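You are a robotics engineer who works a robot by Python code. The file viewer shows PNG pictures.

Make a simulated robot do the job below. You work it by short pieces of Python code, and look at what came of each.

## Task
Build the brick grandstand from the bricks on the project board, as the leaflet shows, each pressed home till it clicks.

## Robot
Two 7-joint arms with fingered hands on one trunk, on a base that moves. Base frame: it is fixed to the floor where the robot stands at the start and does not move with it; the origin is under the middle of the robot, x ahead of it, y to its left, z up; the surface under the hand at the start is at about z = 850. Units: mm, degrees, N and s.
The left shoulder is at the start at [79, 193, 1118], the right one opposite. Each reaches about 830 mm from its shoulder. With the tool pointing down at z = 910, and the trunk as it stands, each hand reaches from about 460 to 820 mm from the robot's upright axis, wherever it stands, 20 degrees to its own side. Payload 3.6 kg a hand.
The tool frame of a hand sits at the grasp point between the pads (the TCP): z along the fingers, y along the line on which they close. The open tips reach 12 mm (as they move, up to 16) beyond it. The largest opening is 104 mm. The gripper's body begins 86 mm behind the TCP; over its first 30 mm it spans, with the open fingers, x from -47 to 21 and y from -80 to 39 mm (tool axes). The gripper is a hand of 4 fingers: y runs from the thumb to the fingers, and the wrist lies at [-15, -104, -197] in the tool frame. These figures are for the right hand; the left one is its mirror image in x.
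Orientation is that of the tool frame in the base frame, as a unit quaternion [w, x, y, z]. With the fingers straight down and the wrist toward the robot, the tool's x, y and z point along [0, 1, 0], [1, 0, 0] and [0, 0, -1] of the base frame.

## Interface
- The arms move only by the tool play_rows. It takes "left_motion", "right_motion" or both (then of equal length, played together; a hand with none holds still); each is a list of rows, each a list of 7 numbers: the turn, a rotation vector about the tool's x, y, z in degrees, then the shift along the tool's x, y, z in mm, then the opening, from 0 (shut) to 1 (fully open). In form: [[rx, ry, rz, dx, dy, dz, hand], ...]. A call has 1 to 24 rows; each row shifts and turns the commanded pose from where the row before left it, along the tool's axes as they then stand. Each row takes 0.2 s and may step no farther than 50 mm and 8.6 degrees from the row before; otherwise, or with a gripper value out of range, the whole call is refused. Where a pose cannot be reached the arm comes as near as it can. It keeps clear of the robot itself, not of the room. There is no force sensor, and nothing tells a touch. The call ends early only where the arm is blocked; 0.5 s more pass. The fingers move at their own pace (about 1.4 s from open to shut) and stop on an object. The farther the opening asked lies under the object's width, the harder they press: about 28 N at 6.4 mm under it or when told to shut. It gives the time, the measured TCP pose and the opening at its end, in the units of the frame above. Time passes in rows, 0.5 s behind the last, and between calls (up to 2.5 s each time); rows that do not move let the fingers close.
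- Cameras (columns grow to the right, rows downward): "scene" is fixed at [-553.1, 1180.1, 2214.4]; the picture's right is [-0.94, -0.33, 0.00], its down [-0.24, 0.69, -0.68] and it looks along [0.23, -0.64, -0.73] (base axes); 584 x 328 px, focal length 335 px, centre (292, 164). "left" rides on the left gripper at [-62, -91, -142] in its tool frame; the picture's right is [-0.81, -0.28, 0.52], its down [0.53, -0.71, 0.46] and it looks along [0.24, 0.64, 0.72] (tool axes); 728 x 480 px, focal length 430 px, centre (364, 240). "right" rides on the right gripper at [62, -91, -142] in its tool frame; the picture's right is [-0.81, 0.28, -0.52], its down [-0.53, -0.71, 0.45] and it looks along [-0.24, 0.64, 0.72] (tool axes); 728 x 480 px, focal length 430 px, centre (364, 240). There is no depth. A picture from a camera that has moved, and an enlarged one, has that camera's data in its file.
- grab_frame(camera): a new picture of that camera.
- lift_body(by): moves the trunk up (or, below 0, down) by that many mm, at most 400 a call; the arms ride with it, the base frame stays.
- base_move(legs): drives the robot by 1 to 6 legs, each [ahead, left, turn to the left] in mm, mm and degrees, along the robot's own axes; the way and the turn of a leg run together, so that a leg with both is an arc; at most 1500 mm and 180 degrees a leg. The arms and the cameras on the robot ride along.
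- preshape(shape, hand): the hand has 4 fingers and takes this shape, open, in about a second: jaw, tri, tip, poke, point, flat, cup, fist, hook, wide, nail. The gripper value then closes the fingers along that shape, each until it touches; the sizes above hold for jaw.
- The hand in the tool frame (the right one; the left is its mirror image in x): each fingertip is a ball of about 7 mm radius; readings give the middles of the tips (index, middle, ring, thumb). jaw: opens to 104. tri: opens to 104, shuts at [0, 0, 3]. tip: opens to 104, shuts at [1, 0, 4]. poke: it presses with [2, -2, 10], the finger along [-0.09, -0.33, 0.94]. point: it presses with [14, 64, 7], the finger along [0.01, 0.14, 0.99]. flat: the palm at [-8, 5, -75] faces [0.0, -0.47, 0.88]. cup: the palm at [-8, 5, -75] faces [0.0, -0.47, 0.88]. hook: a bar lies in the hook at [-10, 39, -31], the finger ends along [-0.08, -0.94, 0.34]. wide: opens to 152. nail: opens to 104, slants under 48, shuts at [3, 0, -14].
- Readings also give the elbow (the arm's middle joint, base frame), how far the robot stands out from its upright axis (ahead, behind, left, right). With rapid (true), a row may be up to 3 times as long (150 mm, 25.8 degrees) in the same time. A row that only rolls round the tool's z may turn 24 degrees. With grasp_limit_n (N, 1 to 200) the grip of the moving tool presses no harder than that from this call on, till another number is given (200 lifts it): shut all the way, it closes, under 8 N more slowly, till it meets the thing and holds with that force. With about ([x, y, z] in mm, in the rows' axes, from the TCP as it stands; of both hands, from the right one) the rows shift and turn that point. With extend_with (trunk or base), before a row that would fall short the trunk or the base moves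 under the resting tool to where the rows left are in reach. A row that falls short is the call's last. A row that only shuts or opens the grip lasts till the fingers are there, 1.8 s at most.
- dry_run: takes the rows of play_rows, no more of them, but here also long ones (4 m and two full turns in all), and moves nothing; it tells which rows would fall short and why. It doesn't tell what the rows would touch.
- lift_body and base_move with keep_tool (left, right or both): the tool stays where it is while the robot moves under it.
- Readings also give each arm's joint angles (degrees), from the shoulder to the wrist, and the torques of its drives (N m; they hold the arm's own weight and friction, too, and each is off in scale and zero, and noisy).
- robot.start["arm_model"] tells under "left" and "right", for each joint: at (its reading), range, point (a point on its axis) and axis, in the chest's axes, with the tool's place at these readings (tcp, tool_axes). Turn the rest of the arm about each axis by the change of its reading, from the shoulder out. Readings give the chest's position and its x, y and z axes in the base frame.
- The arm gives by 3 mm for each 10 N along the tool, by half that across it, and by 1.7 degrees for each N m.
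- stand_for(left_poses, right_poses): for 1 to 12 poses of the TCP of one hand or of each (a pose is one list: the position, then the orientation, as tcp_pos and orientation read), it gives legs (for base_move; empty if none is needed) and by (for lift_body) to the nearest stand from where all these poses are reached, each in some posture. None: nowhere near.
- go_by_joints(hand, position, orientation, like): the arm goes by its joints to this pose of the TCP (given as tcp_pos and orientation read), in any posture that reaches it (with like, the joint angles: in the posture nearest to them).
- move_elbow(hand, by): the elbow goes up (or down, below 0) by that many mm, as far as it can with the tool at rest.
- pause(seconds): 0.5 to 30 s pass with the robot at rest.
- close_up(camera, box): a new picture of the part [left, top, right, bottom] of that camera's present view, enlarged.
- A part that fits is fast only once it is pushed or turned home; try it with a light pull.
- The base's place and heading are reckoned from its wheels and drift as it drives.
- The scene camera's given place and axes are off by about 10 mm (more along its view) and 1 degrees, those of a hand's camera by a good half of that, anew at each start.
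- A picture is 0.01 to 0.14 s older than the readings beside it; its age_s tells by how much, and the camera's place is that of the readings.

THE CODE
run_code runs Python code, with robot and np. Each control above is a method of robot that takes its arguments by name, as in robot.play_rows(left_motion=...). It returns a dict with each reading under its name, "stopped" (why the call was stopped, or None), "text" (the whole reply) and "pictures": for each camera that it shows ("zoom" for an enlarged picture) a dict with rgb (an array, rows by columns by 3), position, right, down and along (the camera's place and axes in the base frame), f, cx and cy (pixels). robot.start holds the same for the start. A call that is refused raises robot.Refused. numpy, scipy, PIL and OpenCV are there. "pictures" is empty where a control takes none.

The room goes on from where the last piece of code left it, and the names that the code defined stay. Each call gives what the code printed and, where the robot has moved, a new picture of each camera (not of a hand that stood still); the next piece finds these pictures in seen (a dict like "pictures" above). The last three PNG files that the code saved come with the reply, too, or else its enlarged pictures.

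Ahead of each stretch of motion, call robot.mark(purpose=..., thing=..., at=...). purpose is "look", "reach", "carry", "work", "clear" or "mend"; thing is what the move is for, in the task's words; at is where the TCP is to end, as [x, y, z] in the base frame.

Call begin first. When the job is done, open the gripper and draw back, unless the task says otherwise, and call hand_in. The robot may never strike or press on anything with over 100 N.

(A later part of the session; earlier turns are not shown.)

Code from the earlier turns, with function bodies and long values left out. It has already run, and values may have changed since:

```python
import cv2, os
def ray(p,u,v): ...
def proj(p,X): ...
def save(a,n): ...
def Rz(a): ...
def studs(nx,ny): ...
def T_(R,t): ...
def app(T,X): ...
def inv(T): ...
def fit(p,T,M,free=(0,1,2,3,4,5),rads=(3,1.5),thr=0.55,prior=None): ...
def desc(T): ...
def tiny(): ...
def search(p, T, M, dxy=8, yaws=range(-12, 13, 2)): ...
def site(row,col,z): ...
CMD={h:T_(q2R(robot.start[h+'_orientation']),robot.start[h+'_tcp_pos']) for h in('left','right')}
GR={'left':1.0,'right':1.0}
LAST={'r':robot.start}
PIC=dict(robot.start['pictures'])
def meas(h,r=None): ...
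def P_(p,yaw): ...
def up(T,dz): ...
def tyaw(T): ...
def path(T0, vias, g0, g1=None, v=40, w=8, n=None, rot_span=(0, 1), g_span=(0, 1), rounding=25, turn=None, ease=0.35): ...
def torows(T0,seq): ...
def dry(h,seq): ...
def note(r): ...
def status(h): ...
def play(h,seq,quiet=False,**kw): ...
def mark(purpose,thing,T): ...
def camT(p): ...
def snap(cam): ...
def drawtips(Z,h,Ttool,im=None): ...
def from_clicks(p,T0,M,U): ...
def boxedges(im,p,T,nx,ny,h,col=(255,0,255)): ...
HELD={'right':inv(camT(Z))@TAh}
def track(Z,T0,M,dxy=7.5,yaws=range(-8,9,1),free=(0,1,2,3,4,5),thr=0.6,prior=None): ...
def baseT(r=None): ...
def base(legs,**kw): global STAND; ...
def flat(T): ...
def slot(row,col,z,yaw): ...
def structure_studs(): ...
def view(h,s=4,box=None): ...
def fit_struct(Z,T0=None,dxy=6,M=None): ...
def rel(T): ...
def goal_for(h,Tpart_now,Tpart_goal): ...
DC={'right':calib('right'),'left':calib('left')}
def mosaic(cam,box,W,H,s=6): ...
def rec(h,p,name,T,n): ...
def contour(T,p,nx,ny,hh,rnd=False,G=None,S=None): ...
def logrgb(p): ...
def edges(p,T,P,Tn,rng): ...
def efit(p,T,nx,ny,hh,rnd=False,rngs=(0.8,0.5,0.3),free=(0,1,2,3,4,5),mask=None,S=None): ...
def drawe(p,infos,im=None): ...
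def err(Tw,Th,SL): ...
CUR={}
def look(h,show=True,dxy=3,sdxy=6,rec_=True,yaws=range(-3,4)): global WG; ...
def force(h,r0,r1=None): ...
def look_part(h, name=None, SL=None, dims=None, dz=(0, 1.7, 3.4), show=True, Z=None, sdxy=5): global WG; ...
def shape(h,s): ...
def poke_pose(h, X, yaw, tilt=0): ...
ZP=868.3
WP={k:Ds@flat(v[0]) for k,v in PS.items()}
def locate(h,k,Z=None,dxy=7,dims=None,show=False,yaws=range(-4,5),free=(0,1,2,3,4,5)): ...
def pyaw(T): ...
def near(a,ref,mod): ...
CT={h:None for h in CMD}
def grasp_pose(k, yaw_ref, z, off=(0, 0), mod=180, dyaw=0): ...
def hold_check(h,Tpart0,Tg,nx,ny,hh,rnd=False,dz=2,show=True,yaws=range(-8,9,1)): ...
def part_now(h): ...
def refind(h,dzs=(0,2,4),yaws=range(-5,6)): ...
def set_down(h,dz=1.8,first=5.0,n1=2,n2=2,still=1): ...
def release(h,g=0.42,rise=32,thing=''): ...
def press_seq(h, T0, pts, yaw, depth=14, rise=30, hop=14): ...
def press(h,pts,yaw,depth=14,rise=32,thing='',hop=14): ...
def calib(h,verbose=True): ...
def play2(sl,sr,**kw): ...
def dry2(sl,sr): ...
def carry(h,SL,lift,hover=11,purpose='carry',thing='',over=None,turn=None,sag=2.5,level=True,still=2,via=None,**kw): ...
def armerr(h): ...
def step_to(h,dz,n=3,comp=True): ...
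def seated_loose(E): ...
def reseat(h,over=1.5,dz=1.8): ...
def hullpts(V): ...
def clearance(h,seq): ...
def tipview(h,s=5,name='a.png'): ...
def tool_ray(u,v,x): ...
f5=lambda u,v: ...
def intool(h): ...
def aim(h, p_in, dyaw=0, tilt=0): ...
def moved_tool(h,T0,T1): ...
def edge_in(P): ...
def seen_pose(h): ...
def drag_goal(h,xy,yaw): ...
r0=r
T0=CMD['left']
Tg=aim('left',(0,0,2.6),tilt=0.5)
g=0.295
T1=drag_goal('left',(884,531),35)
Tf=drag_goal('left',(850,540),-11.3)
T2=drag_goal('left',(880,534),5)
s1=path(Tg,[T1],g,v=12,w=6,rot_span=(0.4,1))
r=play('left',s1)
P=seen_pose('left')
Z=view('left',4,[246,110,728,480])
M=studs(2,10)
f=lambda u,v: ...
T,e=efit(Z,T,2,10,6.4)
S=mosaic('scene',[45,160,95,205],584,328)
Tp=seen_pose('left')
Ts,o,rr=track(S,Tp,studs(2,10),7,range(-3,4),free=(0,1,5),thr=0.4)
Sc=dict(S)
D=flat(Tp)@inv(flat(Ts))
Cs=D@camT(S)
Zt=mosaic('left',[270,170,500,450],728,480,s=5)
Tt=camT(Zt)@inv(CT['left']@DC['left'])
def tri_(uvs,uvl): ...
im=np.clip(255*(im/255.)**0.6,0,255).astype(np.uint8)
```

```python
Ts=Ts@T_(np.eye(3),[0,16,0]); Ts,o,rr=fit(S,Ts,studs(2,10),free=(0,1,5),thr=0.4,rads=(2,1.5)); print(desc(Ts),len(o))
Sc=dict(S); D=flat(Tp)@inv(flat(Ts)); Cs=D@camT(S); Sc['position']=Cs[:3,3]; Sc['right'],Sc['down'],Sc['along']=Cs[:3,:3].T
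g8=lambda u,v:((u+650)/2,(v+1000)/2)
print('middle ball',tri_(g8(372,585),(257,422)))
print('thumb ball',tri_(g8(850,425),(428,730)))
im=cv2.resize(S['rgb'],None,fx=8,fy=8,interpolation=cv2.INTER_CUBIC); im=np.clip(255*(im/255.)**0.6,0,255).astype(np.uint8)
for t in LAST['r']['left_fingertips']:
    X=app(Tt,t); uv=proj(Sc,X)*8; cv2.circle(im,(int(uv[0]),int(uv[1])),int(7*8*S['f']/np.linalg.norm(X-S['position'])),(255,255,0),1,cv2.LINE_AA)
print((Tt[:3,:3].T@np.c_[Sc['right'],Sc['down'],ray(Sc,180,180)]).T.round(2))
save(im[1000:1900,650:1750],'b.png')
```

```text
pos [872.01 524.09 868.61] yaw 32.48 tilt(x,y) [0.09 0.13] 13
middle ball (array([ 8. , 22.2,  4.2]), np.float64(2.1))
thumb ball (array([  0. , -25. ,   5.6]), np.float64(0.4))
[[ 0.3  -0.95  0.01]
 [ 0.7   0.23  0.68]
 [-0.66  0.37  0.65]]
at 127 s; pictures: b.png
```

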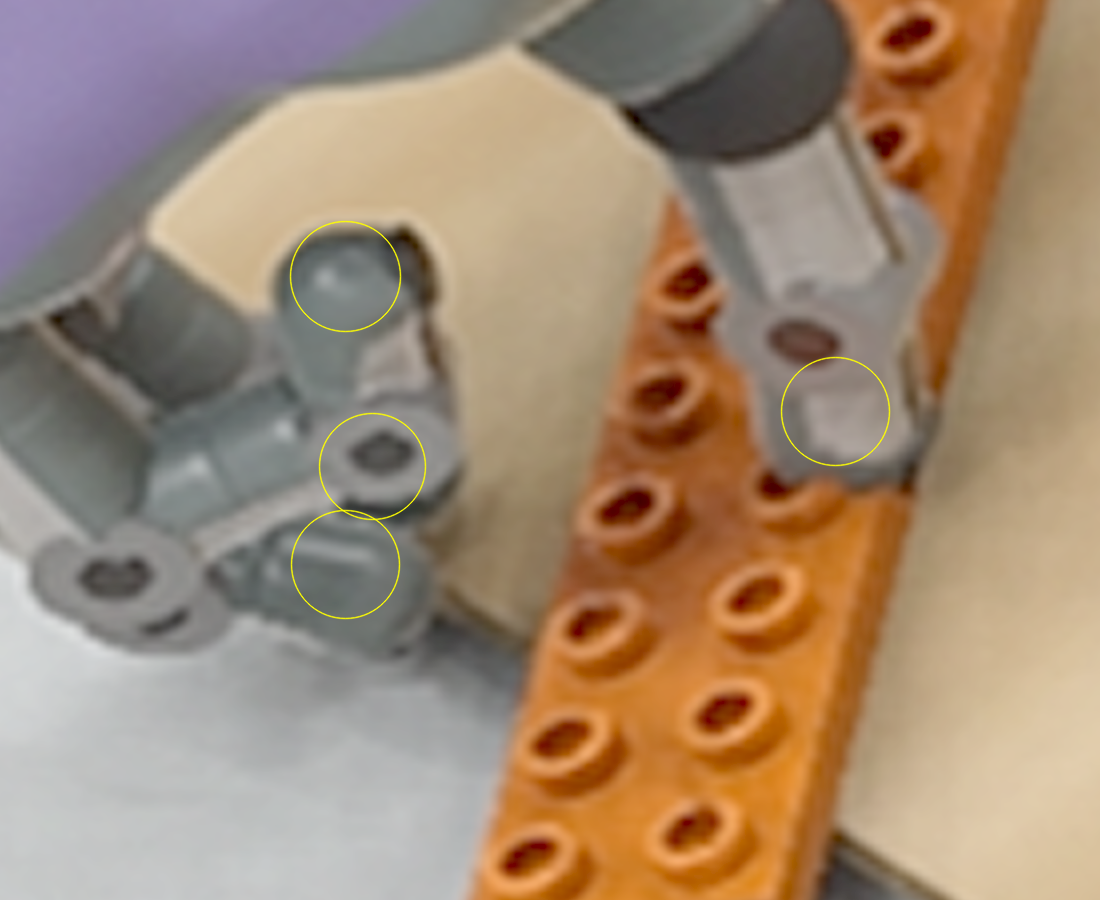

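```python
def about(T,ptool,dxy,dyaw,dz=0):
    X=app(T,ptool); return T_(np.eye(3),X+[dxy[0],dxy[1],dz])@T_(Rz(dyaw),[0,0,0])@T_(np.eye(3),-X)@T
def replate(h,k,guess=None):
    # robust refit of a long plate that may have slid by whole studs
    Z=view(h,4,[100,60,482,480] if h=='right' else [246,60,728,480]); M=studs(2,10); T0=flat(guess if guess is not None else camT(Z)@HELD[h]); T0[2,3]=ZP
    T,s=search(Z,T0,M,9,range(-16,17)); T,o,rr=fit(Z,T,M,free=(0,1,5),rads=(2.5,),thr=0.5); T,o,rr=fit(Z,T,M,rads=(2,1.5),thr=0.6); best=None
    for dx in(-16,0,16):
        for dy in(-32,-16,0,16,32):
            T1,e=efit(Z,T@T_(np.eye(3),[dx,dy,0]),2,10,6.4,rngs=(0.6,0.3))
            if best is None or e['n']>best[1]['n']: best=(T1,e)
    T,e=best; HELD[h]=inv(camT(Z))@T
    print(k,desc(T),'n',e['n'],'edge_in %.1f'%edge_in(T[:2,3]),'in tool',intool(h)[:3,3].round(1)); return T
T0=CMD['left']; th=np.array([0,-28,10.])
hd=np.radians(27); T1=about(T0,th,30*np.array([np.cos(hd),np.sin(hd)]),-13,1.5)
mark('work','orange 2x10 plate',T1)
r=play('left',path(T0,[T1],GR['left'],n=5)); print(r['left_fingertips'],force('left',r0).round(1))
P=replate('left','O1'); tiny()
```

```text
t 128.1 left tcp [911.1 538.2 872.3] yaw 22.6 | meas-cmd [ 0.6 -0.3  2.7] rot [-0.   0.2 -0.1] | w 30.5 stopped None
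[[-8.7, 22.4, 4.8], [7.7, 21.7, 2.1], [25.2, -7.8, -55.8], [0.6, -23.5, 4.0]] [-2.5  0.1  4.4]
O1 pos [905.25 516.8  869.01] yaw 16.40 tilt(x,y) [0.13 0.07] n 999 edge_in 22.3 in tool [-17.5 -13.7   5.5]
at 128 s; pictures: scene, left, _.png
```

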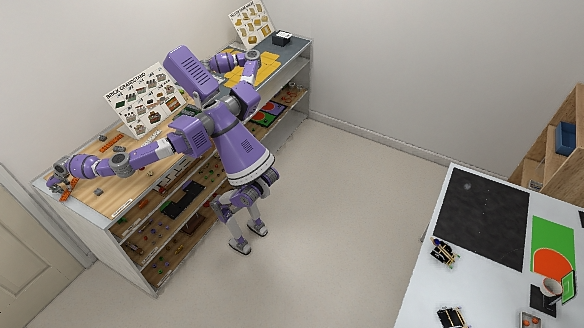

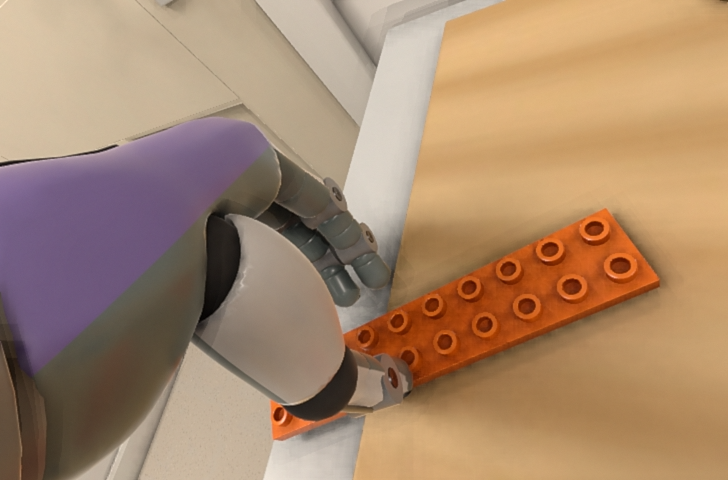

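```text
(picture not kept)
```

```python
T0=CMD['left']; hd=np.radians(55); T1=about(T0,th,14.5*np.array([np.cos(hd),np.sin(hd)]),-7,0.3)
mark('work','orange 2x10 plate',T1)
r=play('left',path(T0,[T1],GR['left'],n=3)); print(r['left_fingertips'],force('left',r0).round(1))
P=replate('left','O1')
Tg=aim('left',(-32,0,-1),tilt=0.5); print(Tg[:3,3],[edge_in(app(Tg,q)).round(1) for q in([0,-28,0],[-9,24,0],[9,24,0])])
print(dry('left',[(up(Tg,20),0.42),(Tg,0.42)])['text'][:200]); tiny()
```

```text
t 129.3 left tcp [919.5 547.6 873.3] yaw 15.7 | meas-cmd [-0.4  0.5  3.4] rot [-0.2 -0.1 -0. ] | w 30.8 stopped None
[[-8.7, 22.4, 4.8], [7.7, 21.7, 2.1], [25.2, -7.8, -55.8], [-0.2, -24.1, 2.6]] [-3.1  0.1  6.6]
O1 pos [914.49 524.78 871.06] yaw 7.85 tilt(x,y) [2.   9.27] n 826 edge_in 12.7 in tool [-19.2 -12.6   3.3]
[908.54565443 556.89792166 865.69294502] [np.float64(-8.4), np.float64(-17.0), np.float64(-34.0)]
every row is in reach
left fingertips at the last pose, as now bent (base frame): [[932.0, 552.0, 863.0], [929.0, 569.0, 864.0], [899.0, 582.0, 923.0], [885.0, 555.0, 864.0]]
at 130 s; pictures: scene, left, _.png
```

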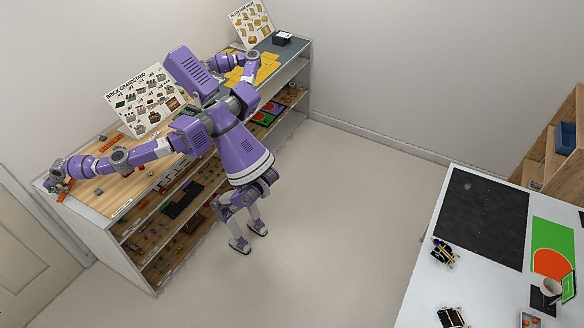

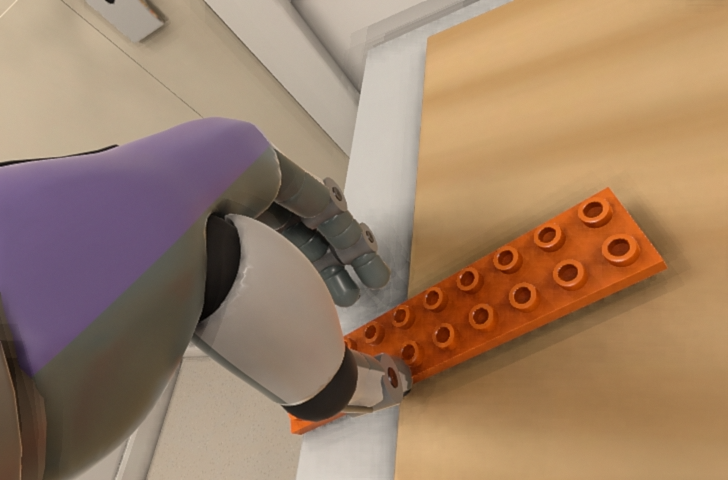

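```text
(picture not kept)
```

```python
T0=CMD['left']; Tu=up(T0,17); Th_=up(Tg,22)
mark('reach','orange 2x10 plate',Tg)
r=play('left',[(up(T0,4),0.295),(up(T0,9),0.295),(Tu,0.42)]+path(Tu,[Th_],0.42,n=3)+[(Th_,0.42)]); r0=r; print(r['left_fingertips'])
P=replate('left','O1',guess=P); tiny()
```

```text
t 131.7 left tcp [907.1 556.9 889.4] yaw 7.5 | meas-cmd [-1.4  0.   1.7] rot [ 0.1  0.1 -0.3] | w 43.0 stopped None
[[-9.5, 29.1, 3.6], [8.1, 29.3, 3.8], [25.2, -7.8, -55.8], [0.4, -30.2, 2.6]]
O1 pos [913.87 523.13 867.98] yaw 8.01 tilt(x,y) [0.21 0.06] n 1105 edge_in 14.4 in tool [-34.2   0.   22.1]
at 132 s; pictures: scene, left, _.png
```

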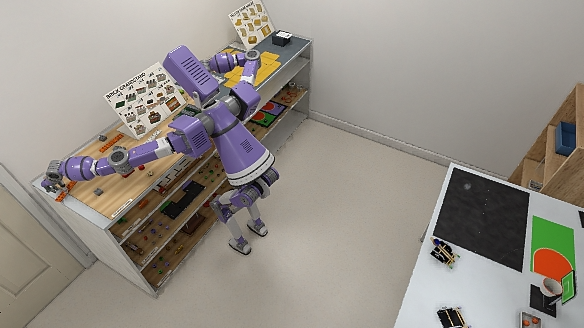

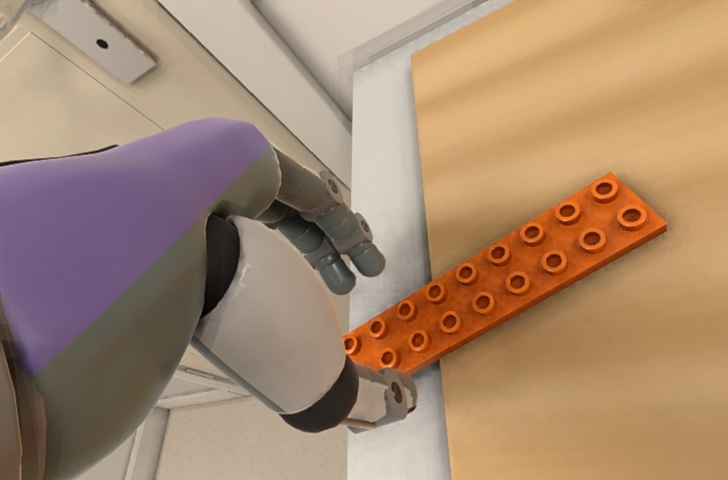

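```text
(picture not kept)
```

```python
T0=CMD['left']; Tg=aim('left',(-33.5,0,-2.6),tilt=0.5); print([edge_in(app(Tg,q)).round(1) for q in([0,-28,0],[-9,24,0],[9,24,0])])
mark('reach','orange 2x10 plate',Tg)
r=play('left',path(T0,[Tg],0.42,n=4)); moved_tool('left',T0,Tg); print(force('left',r0).round(1))
refind('left',dzs=(0,2))
g=0.26
r=play('left',[(Tg,0.355),(Tg,0.355),(Tg,g),(Tg,g),(Tg,g),(Tg,g)],grasp_limit_n=4); print(r['left_fingertips'],force('left',r0).round(1))
refind('left',dzs=(0,2),yaws=range(-8,9)); print(desc(seen_pose('left'))); tipview('left')
```

```text
[np.float64(-7.5), np.float64(-16.4), np.float64(-33.4)]
t 132.8 left tcp [907.6 557.4 865.2] yaw 8.3 | meas-cmd [-0.6  1.2  2.2] rot [-0.  -0.3  0.1] | w 43.0 stopped None
[0.7 0.3 0.5]
refind n 918 d [-1.74  0.42 -1.19] rot [ 0.16  0.02 -0.34] in tool [-33.1  -1.7  -1.4]
t 135.1 left tcp [908.6 557.6 869.7] yaw 8.4 | meas-cmd [0.4 1.4 6.7] rot [-0.  -0.3  0.2] | w 27.6 stopped None
[[-8.7, 19.9, 3.0], [9.1, 19.4, 3.3], [24.7, -6.6, -59.8], [-0.7, -17.0, 2.2]] [ 0.8  0.9 10.9]
refind n 862 d [ 1.79  1.68 -1.59] rot [-8.92  3.21 -1.18] in tool [-31.4   0.1   0.2]
pos [915.12 524.77 870.64] yaw 6.54 tilt(x,y) [2.   9.31]
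at 135 s; pictures: scene, left, a.png
```

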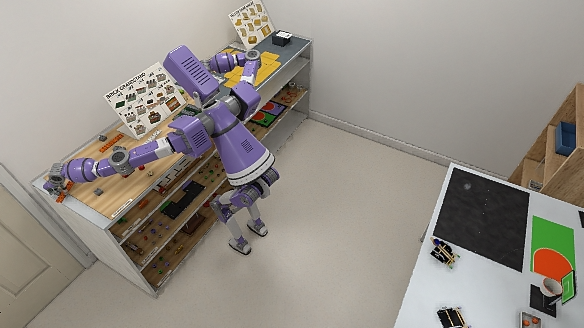

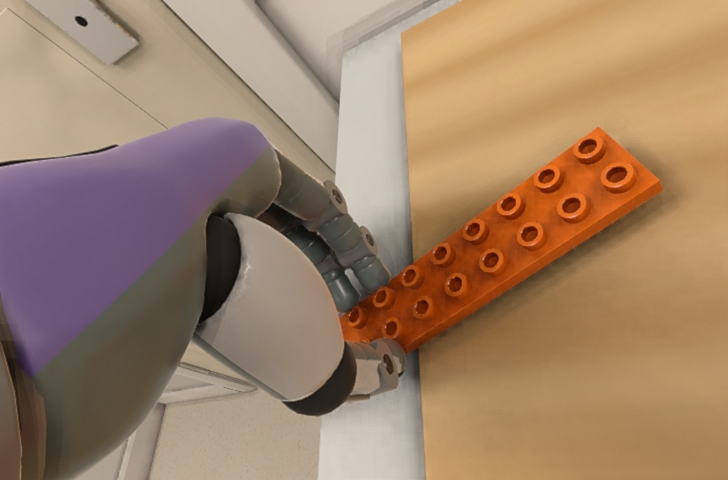

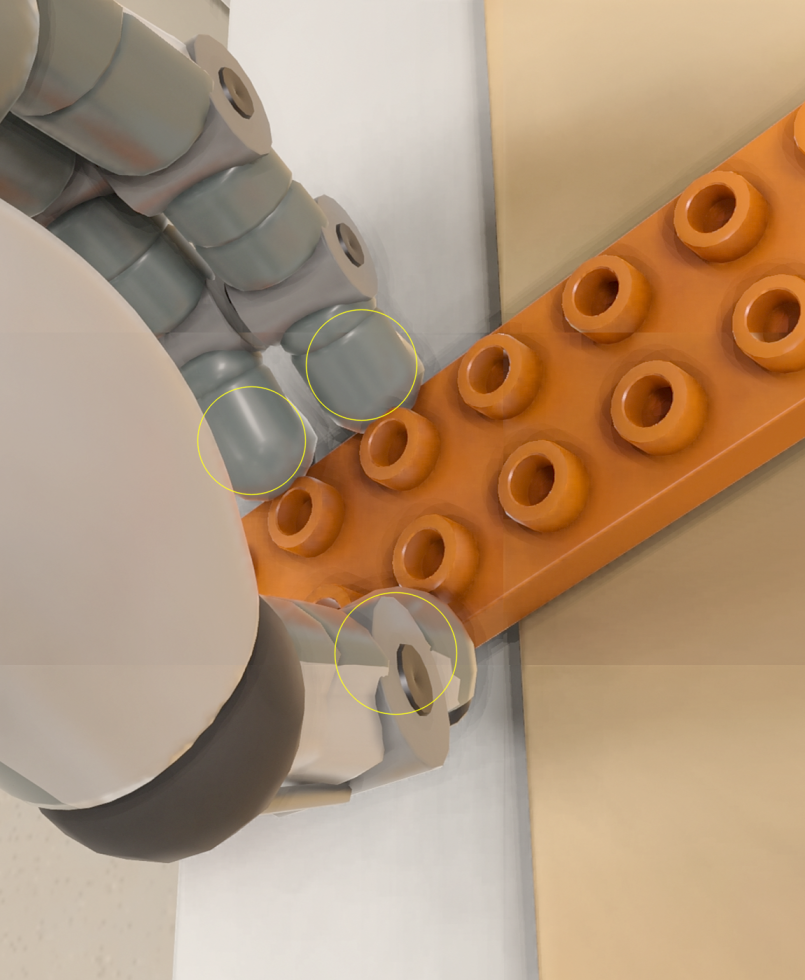

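```python
def scene_tips(h,box,M,off=(-8.5,15,0),k=8,crop=None):
    S=mosaic('scene',box,584,328); Tp=seen_pose(h); T0=Tp.copy(); T0[:3,3]+=off
    T0[:3,:3]=Rz(1.1)@T0[:3,:3]
    Ts,o,rr=fit(S,T0,M,free=(0,1),thr=0.4,rads=(3.5,2,1.5)); print('scene fit',len(o),(Ts[:3,3]-Tp[:3,3]).round(1))
    Sc=dict(S); Cs=Tp@inv(Ts)@camT(S); Sc['position']=Cs[:3,3]; Sc['right'],Sc['down'],Sc['along']=Cs[:3,:3].T
    Tt=camT(PIC[h])@inv(CT[h])
    im=cv2.resize(S['rgb'],None,fx=k,fy=k,interpolation=cv2.INTER_CUBIC); im=np.clip(255*(im/255.)**0.6,0,255).astype(np.uint8)
    for t in LAST['r'][h+'_fingertips']:
        X=app(Tt,t); uv=proj(Sc,X)*k; cv2.circle(im,(int(uv[0]),int(uv[1])),int(7*k*S['f']/np.linalg.norm(X-S['position'])),(255,255,0),1,cv2.LINE_AA)
    for m in M:
        uv=proj(Sc,app(Tp,m))*k; cv2.circle(im,(int(uv[0]),int(uv[1])),3,(255,0,255),-1)
    c=(proj(Sc,Tt[:3,3])*k).astype(int); im=im[max(0,c[1]-600):c[1]+400,max(0,c[0]-550):c[0]+550]
    print((Tt[:3,:3].T@np.c_[Sc['right'],Sc['down']]).T.round(2)); save(im,'b.png')
scene_tips('left',[35,160,85,205],studs(2,10))
```

```text
scene fit 11 [-9.3 17.2 -0.3]
[[-0.17 -0.98  0.01]
 [ 0.72 -0.12  0.68]]
at 135 s; pictures: b.png
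```

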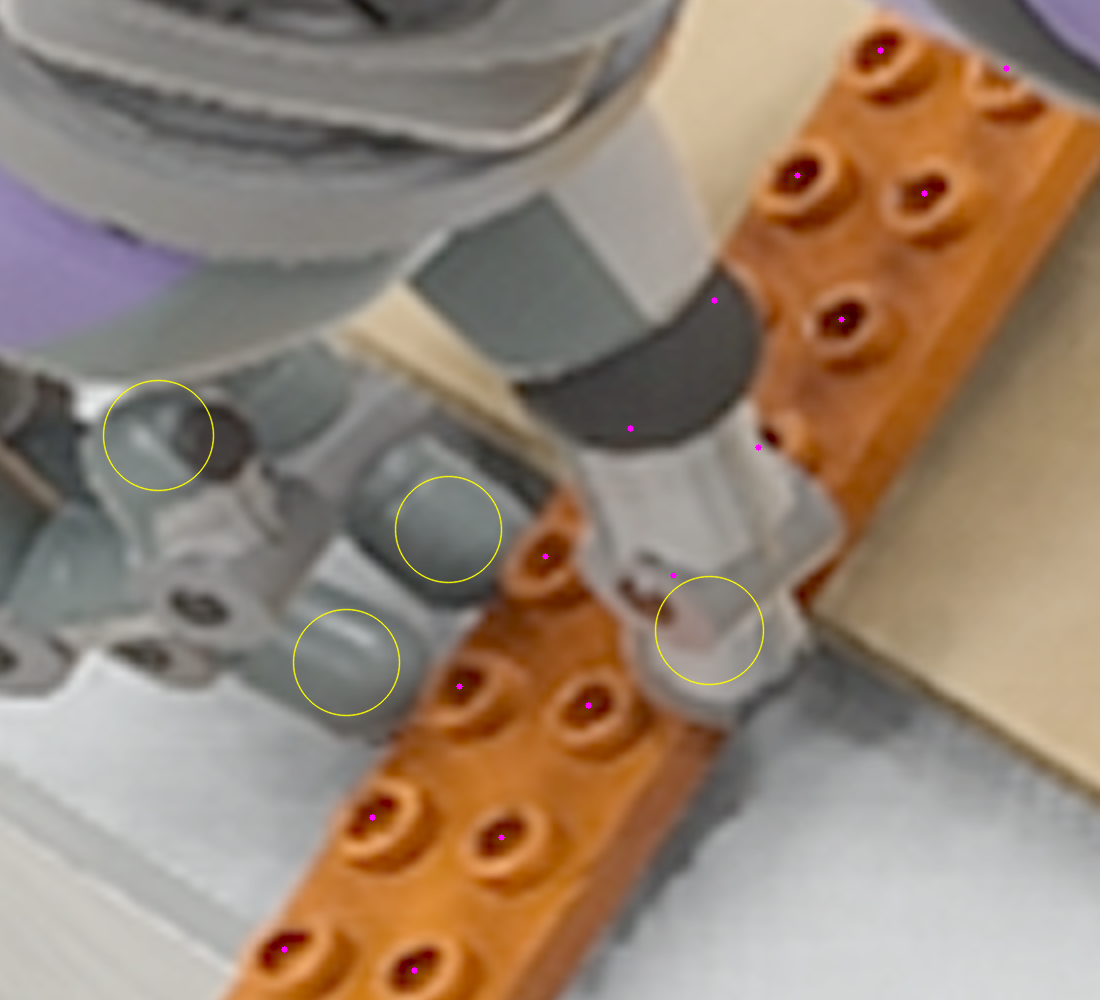

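```python
import inspect,time
a=robot.grab_frame(camera='left'); b=robot.grab_frame(camera='scene')
from PIL import Image
Image.fromarray(a['pictures']['left']['rgb']).resize((1456,960),Image.LANCZOS).save('l.png')
Image.fromarray(b['pictures']['scene']['rgb']).resize((1168,656),Image.LANCZOS).save('s.png')
print(a['text'])
```

```text
taken
at 135 s; pictures: l.png, s.png
```

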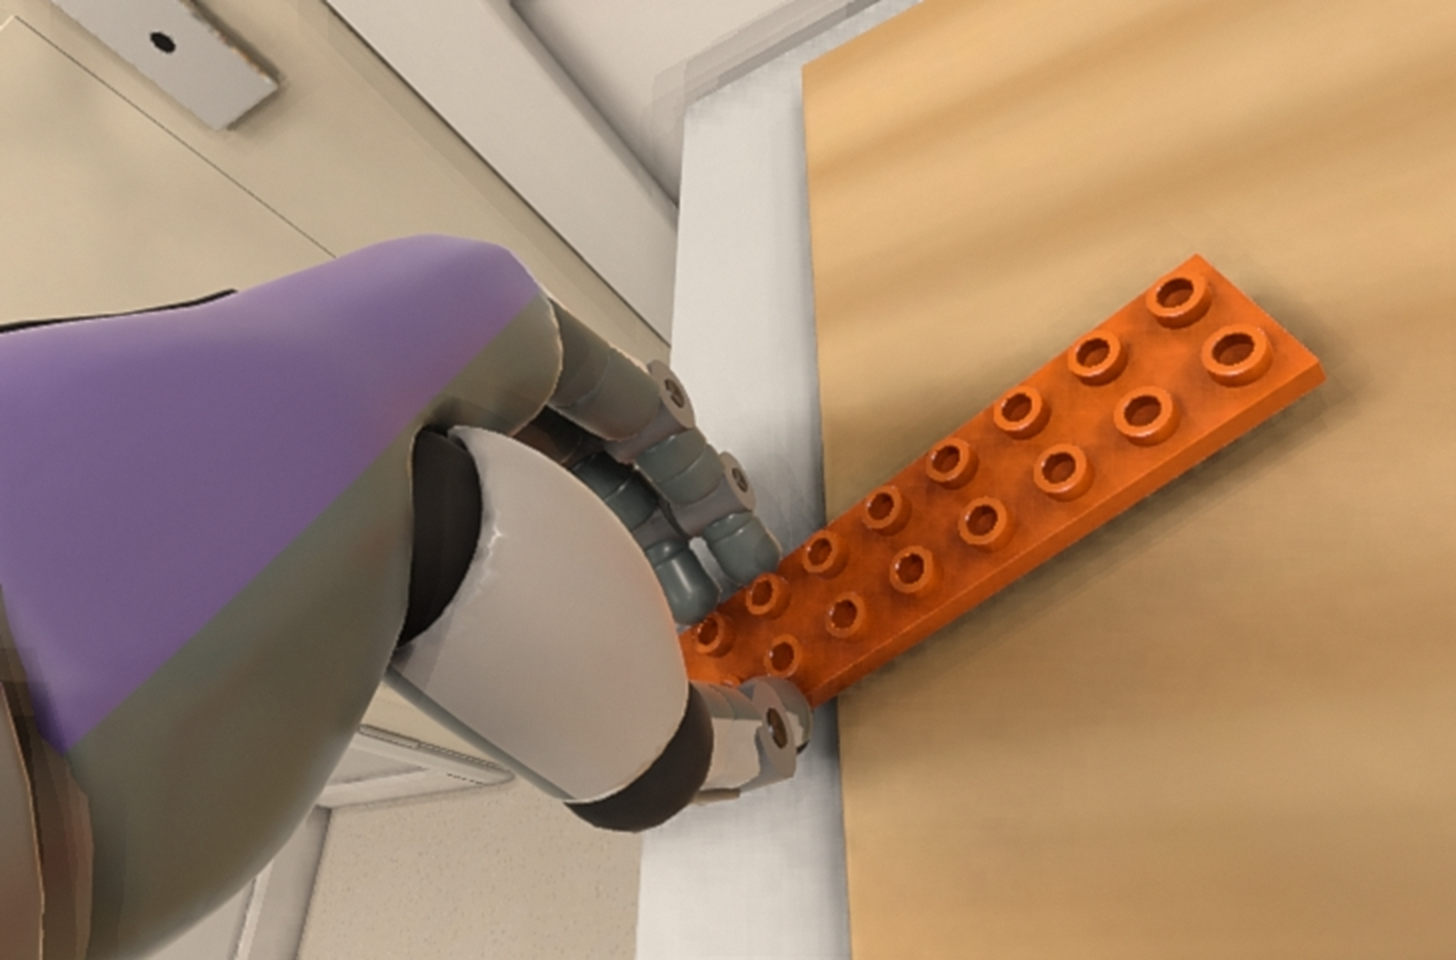

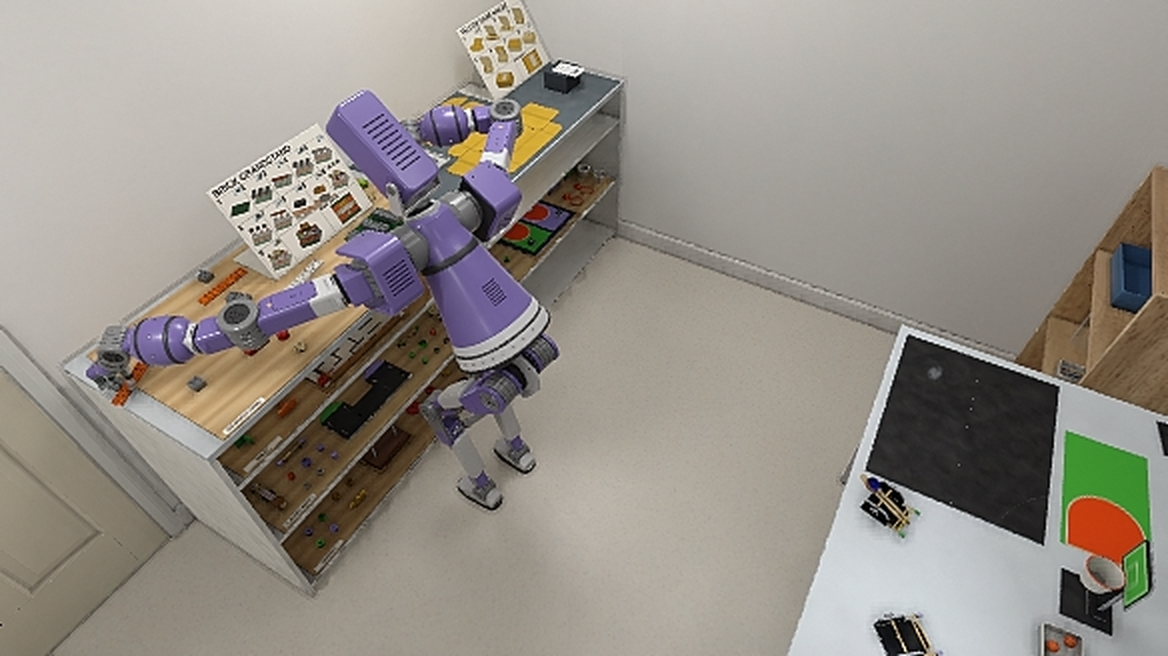

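```python
print(LAST['r']['text'][:2500])
tipview('left')
```

```text
time: 135.1
left_tcp_pos: [908.6, 557.6, 869.7]
left_orientation: [-0.001, 0.653, 0.757, -0.002]
left_grip_width: 27.6
left_shape: tri
left_fingertips: [[-8.7, 19.9, 3.0], [9.1, 19.4, 3.3], [24.7, -6.6, -59.8], [-0.7, -17.0, 2.2]]
left_joint angles: [103.8, 67.4, -66.8, 29.0, 91.1, -51.9, -17.1]
left_joint torques: [5.92, 2.91, 0.88, 0.86, -0.01, -0.55, -0.12]
left_elbow: [547.8, 426.1, 1085.8]
right_tcp_pos: [589.0, -410.5, 960.2]
right_orientation: [-0.001, 0.954, 0.3, -0.002]
right_grip_width: 0.0
right_shape: poke
right_fingertips: [[2.1, 0.8, 2.7], [-9.1, -4.2, -47.9], [-25.1, -6.6, -55.6], [5.2, -2.8, -40.6]]
right_joint angles: [148.2, 65.8, -113.9, 119.6, -117.4, 85.5, -88.6]
right_joint torques: [10.92, -5.33, 5.36, -2.33, -0.83, -0.01, -0.16]
right_elbow: [265.4, -464.2, 1176.9]
left joints allow a turn about the tool's z of: [0.0, -70.0]
trunk travel left (down, up): [-350.0, 186.0]
robot x, y, heading: [198.4, 44.4, -17.9]
stands out: [575.0, 273.0, 761.0, 539.0]
chest position: [253.4, 25.2, 1128.4]
chest axes: [[0.8116, -0.2601, -0.5231], [0.3056, 0.9522, 0.0007], [0.4979, -0.1604, 0.8523]]
at 135 s; pictures: a.png
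```

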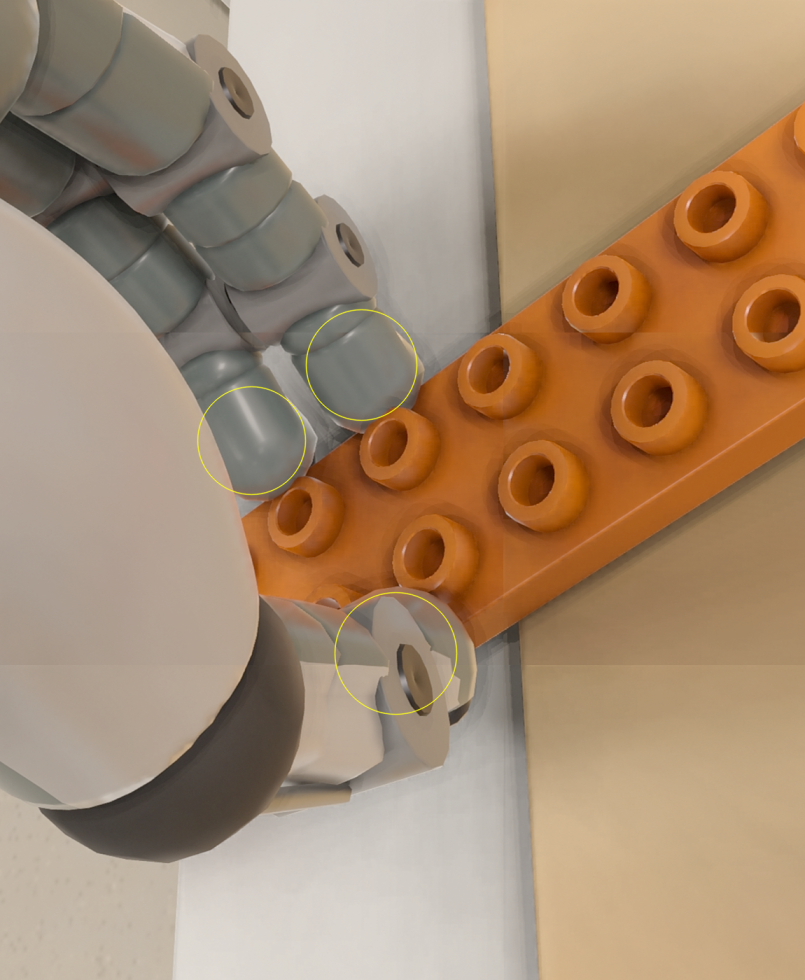

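```python
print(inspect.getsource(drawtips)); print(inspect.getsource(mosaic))
snap('right')
p=PIC['right']; Tt=camT(p)@inv(CT['right']@DC['right'])
uv=proj(p,app(Tt,LAST['r']['right_fingertips'][0])); print(uv)
box=[int(uv[0])-50,int(uv[1])-70,int(uv[0])+70,int(uv[1])+40]
Zt=mosaic('right',box,728,480,s=6)
a=drawtips(Zt,'right',camT(Zt)@inv(CT['right']@DC['right']))
save(cv2.resize(np.clip(255*(a/255.)**0.65,0,255).astype(np.uint8),None,fx=1.5,fy=1.5,interpolation=cv2.INTER_CUBIC),'a.png')
print(rel(DC['left']),rel(DC['right']))
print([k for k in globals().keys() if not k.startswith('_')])
```

```text
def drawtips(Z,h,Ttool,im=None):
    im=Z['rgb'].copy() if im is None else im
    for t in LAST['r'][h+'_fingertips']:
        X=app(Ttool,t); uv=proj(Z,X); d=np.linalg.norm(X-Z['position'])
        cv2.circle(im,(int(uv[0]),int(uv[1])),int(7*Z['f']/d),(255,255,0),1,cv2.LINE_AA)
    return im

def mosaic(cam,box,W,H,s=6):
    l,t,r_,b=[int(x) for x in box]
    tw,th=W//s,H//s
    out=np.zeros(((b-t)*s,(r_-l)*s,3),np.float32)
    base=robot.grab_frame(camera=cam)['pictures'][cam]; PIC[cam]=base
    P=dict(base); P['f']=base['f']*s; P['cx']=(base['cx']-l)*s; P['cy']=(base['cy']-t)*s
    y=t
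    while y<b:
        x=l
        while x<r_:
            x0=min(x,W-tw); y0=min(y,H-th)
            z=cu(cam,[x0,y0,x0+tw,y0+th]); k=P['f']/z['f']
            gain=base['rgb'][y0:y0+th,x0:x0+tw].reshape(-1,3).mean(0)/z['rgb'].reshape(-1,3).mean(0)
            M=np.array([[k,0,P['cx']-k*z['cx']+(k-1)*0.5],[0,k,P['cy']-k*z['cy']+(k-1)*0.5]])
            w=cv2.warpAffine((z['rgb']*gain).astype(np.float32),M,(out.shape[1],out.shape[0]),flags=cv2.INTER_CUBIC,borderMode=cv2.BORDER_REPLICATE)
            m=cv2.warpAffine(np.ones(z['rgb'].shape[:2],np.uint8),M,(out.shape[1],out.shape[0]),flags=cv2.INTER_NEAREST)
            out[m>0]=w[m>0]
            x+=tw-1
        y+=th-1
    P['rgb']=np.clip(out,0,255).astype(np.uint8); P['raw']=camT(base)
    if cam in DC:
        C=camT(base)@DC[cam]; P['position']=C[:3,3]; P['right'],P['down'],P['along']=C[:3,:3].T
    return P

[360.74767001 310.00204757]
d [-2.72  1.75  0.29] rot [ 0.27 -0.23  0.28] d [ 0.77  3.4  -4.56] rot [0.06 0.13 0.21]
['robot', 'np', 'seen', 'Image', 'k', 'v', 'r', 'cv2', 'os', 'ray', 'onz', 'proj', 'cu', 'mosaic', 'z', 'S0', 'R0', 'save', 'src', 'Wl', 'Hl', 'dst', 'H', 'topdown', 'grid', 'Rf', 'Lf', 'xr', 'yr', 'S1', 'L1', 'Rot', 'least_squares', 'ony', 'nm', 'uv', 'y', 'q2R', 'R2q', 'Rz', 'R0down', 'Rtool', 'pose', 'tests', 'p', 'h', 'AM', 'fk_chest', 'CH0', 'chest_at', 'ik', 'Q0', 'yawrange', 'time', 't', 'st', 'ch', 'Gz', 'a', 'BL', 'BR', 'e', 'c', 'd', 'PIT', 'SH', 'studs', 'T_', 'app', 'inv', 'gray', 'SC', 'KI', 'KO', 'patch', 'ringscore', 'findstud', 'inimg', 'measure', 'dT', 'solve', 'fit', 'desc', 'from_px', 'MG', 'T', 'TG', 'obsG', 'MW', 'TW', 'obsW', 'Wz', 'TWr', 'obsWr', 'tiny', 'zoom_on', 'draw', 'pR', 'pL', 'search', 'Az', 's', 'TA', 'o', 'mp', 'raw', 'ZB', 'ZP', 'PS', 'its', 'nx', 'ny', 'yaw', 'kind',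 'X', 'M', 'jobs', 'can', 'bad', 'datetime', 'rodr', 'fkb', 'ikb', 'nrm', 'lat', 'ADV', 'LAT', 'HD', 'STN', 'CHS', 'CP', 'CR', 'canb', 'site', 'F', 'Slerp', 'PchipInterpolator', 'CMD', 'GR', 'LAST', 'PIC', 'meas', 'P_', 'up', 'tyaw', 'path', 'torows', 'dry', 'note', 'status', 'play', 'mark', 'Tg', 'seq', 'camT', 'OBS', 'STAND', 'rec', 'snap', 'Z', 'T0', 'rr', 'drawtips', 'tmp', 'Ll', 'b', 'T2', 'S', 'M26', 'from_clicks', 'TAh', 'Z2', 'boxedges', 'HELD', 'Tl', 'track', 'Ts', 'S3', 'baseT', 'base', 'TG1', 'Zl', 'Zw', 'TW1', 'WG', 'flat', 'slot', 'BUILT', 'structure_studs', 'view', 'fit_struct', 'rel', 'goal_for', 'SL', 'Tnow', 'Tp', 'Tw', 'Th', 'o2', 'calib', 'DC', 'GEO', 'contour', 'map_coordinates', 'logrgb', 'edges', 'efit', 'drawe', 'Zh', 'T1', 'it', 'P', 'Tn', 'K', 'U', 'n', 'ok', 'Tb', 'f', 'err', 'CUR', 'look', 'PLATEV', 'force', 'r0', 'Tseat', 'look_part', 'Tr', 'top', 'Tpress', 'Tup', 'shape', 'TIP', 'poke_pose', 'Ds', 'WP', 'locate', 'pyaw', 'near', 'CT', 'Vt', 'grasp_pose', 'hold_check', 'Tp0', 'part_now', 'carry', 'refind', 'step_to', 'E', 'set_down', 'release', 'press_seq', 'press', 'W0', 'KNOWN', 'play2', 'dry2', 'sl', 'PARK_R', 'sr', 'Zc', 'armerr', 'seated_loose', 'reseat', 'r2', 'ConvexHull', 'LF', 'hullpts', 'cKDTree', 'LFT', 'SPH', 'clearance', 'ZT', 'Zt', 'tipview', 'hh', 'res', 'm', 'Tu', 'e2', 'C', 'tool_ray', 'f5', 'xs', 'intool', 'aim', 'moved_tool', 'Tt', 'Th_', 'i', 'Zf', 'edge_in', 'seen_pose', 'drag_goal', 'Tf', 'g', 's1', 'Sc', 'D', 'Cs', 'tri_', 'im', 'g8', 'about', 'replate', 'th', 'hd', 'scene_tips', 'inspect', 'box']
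at 135 s; pictures: a.png
```

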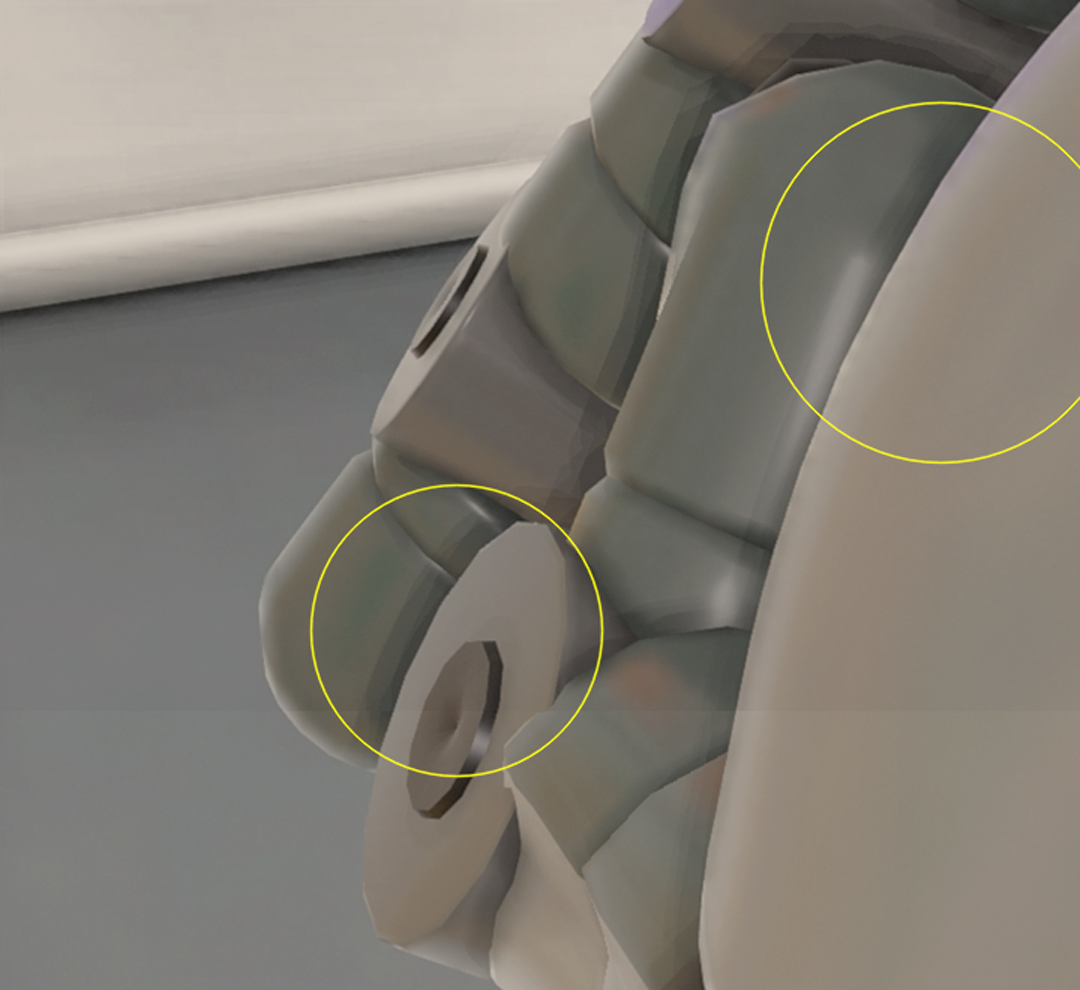

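```python
h='left'; T0=CMD[h]; Tu=up(T0,24); mark('mend','orange 2x10 plate',Tu)
r=play(h,[(up(T0,d),GR[h]) for d in (4,9,16,24)])
print(r['left_fingertips'],r['left_grip_width'])
tipview('left')
```

```text
t 136.4 left tcp [906.7 558.2 889. ] yaw 8.3 | meas-cmd [-1.5  2.   2. ] rot [-0.   0.1  0. ] | w 26.1 stopped None
[[-9.3, 19.4, 4.5], [9.2, 19.9, 3.5], [24.9, -6.6, -54.9], [0.6, -21.1, 3.1]] 26.1
at 136 s; pictures: scene, left, a.png
```

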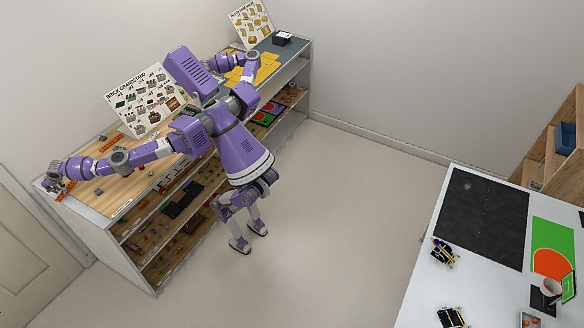

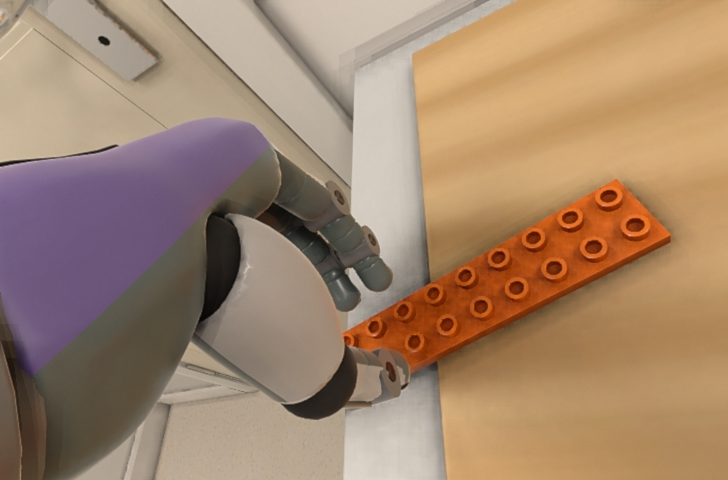

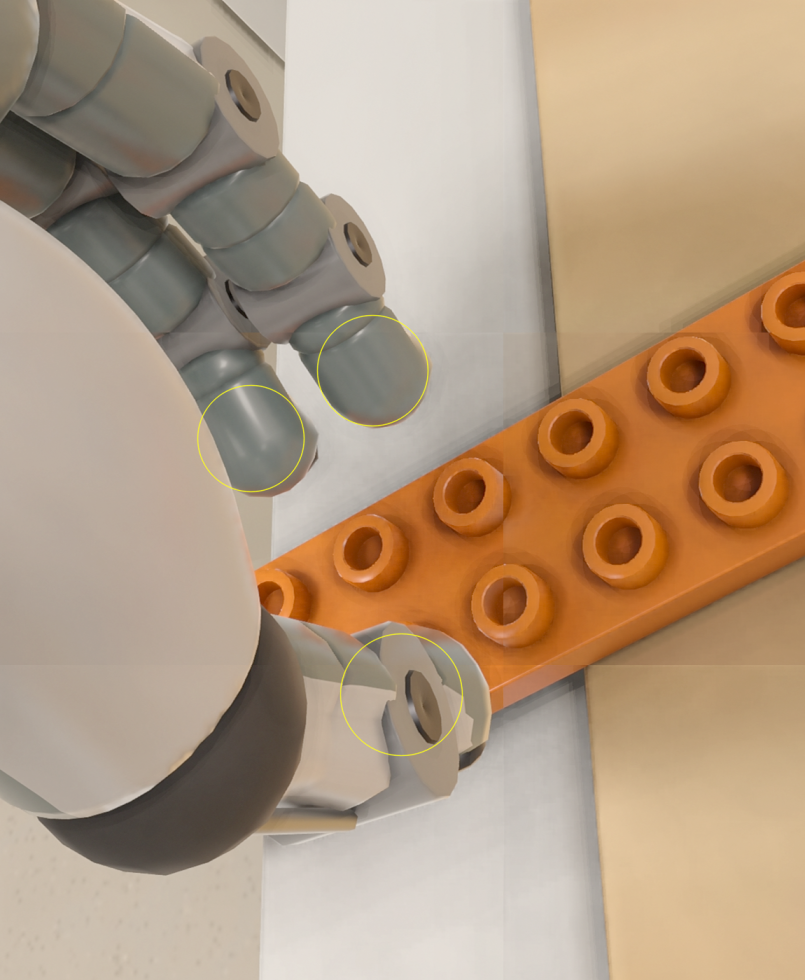

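```python
h='left'; print(CUR[h]['name'],CUR[h]['nx'],CUR[h]['ny'])
g=T_(Rz(8),[912,524,ZP]); T=replate(h,'O1',g); WP['O1']=T
Z=view(h,3,[246,60,728,480]); T2,e=efit(Z,T,2,10,6.4,rngs=(0.6,0.3))
save(cv2.resize(drawe(Z,[e]),None,fx=0.7,fy=0.7,interpolation=cv2.INTER_AREA),'a.png')
print(CMD[h][:3,3],(CMD[h]@intool(h))[:3,3])
```

```text
O1 2 10
O1 pos [913.7  524.8  868.16] yaw 6.12 tilt(x,y) [0.2  0.04] n 1042 edge_in 12.8 in tool [-32.9  -1.1  21.6]
[908.23729019 556.17956356 887.03013967] [911.69099106 523.40875475 865.43518101]
at 136 s; pictures: a.png
```

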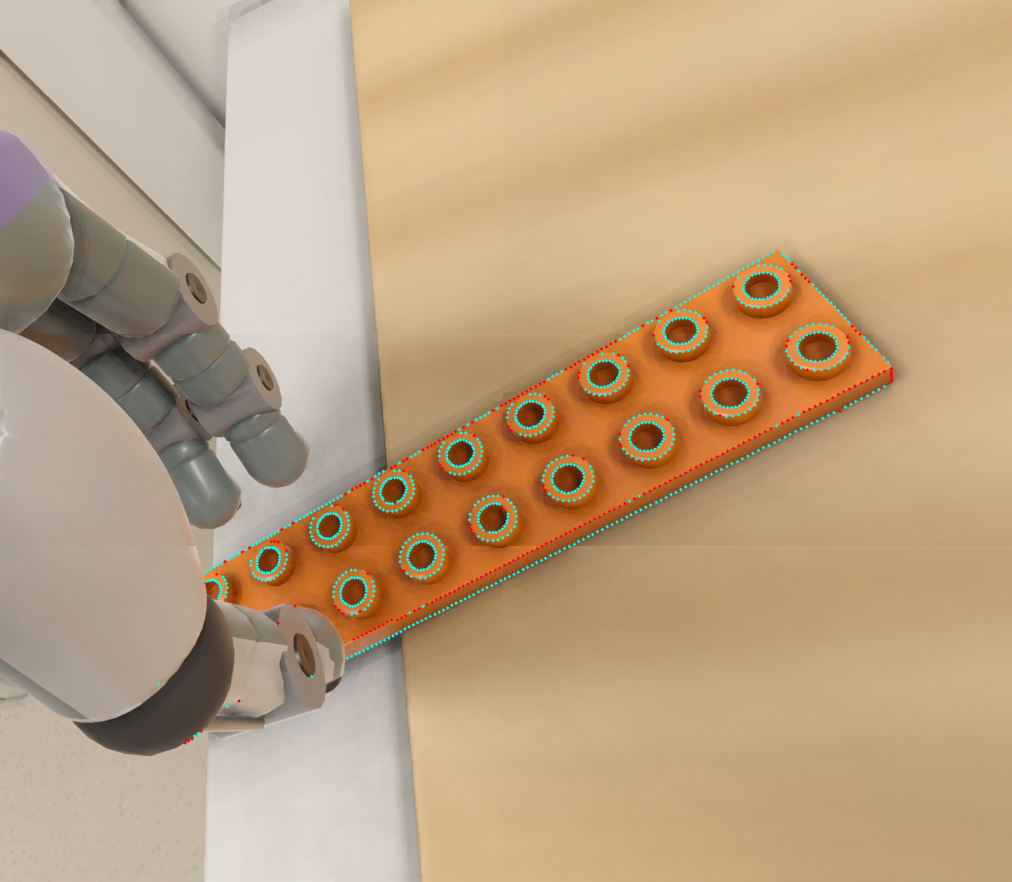

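```python
h='left'
Tg=aim(h,[-3,0,-15.2]); mark('reach','orange 2x10 plate',Tg)
shape(h,'nail')
T0=CMD[h]; Ta=up(Tg,32); Tb=up(Tg,14)
seq=path(T0,[Ta],1.0,0.42,n=5,g_span=(0,0.4))+path(Ta,[Tb],0.42,n=2)
r=play(h,seq,grasp_limit_n=200); moved_tool(h,T0,CMD[h])
print(r['left_fingertips'],r['left_grip_width'])
snap(h); T=replate(h,'O1'); 
tipview(h,s=6)
```

```text
nail 92.0 [[-0.9, 56.7, 3.0], [9.7, -2.9, -45.2], [24.9, -6.6, -54.9], [0.0, -56.8, 1.3]] None
t 139.3 left tcp [912.8 527.3 864.2] yaw 6.1 | meas-cmd [ 1.4  0.9 -0. ] rot [-0.2 -0.2 -0.1] | w 44.2 stopped None
[[-0.9, 29.0, -13.5], [9.2, -4.5, -46.2], [24.9, -6.6, -54.9], [-0.5, -30.2, -15.3]] 44.2
O1 pos [913.16 523.31 868.92] yaw 6.01 tilt(x,y) [0.15 0.06] n 786 edge_in 14.4 in tool [-3.1 -1.1 -2.4]
at 139 s; pictures: scene, left, a.png
```

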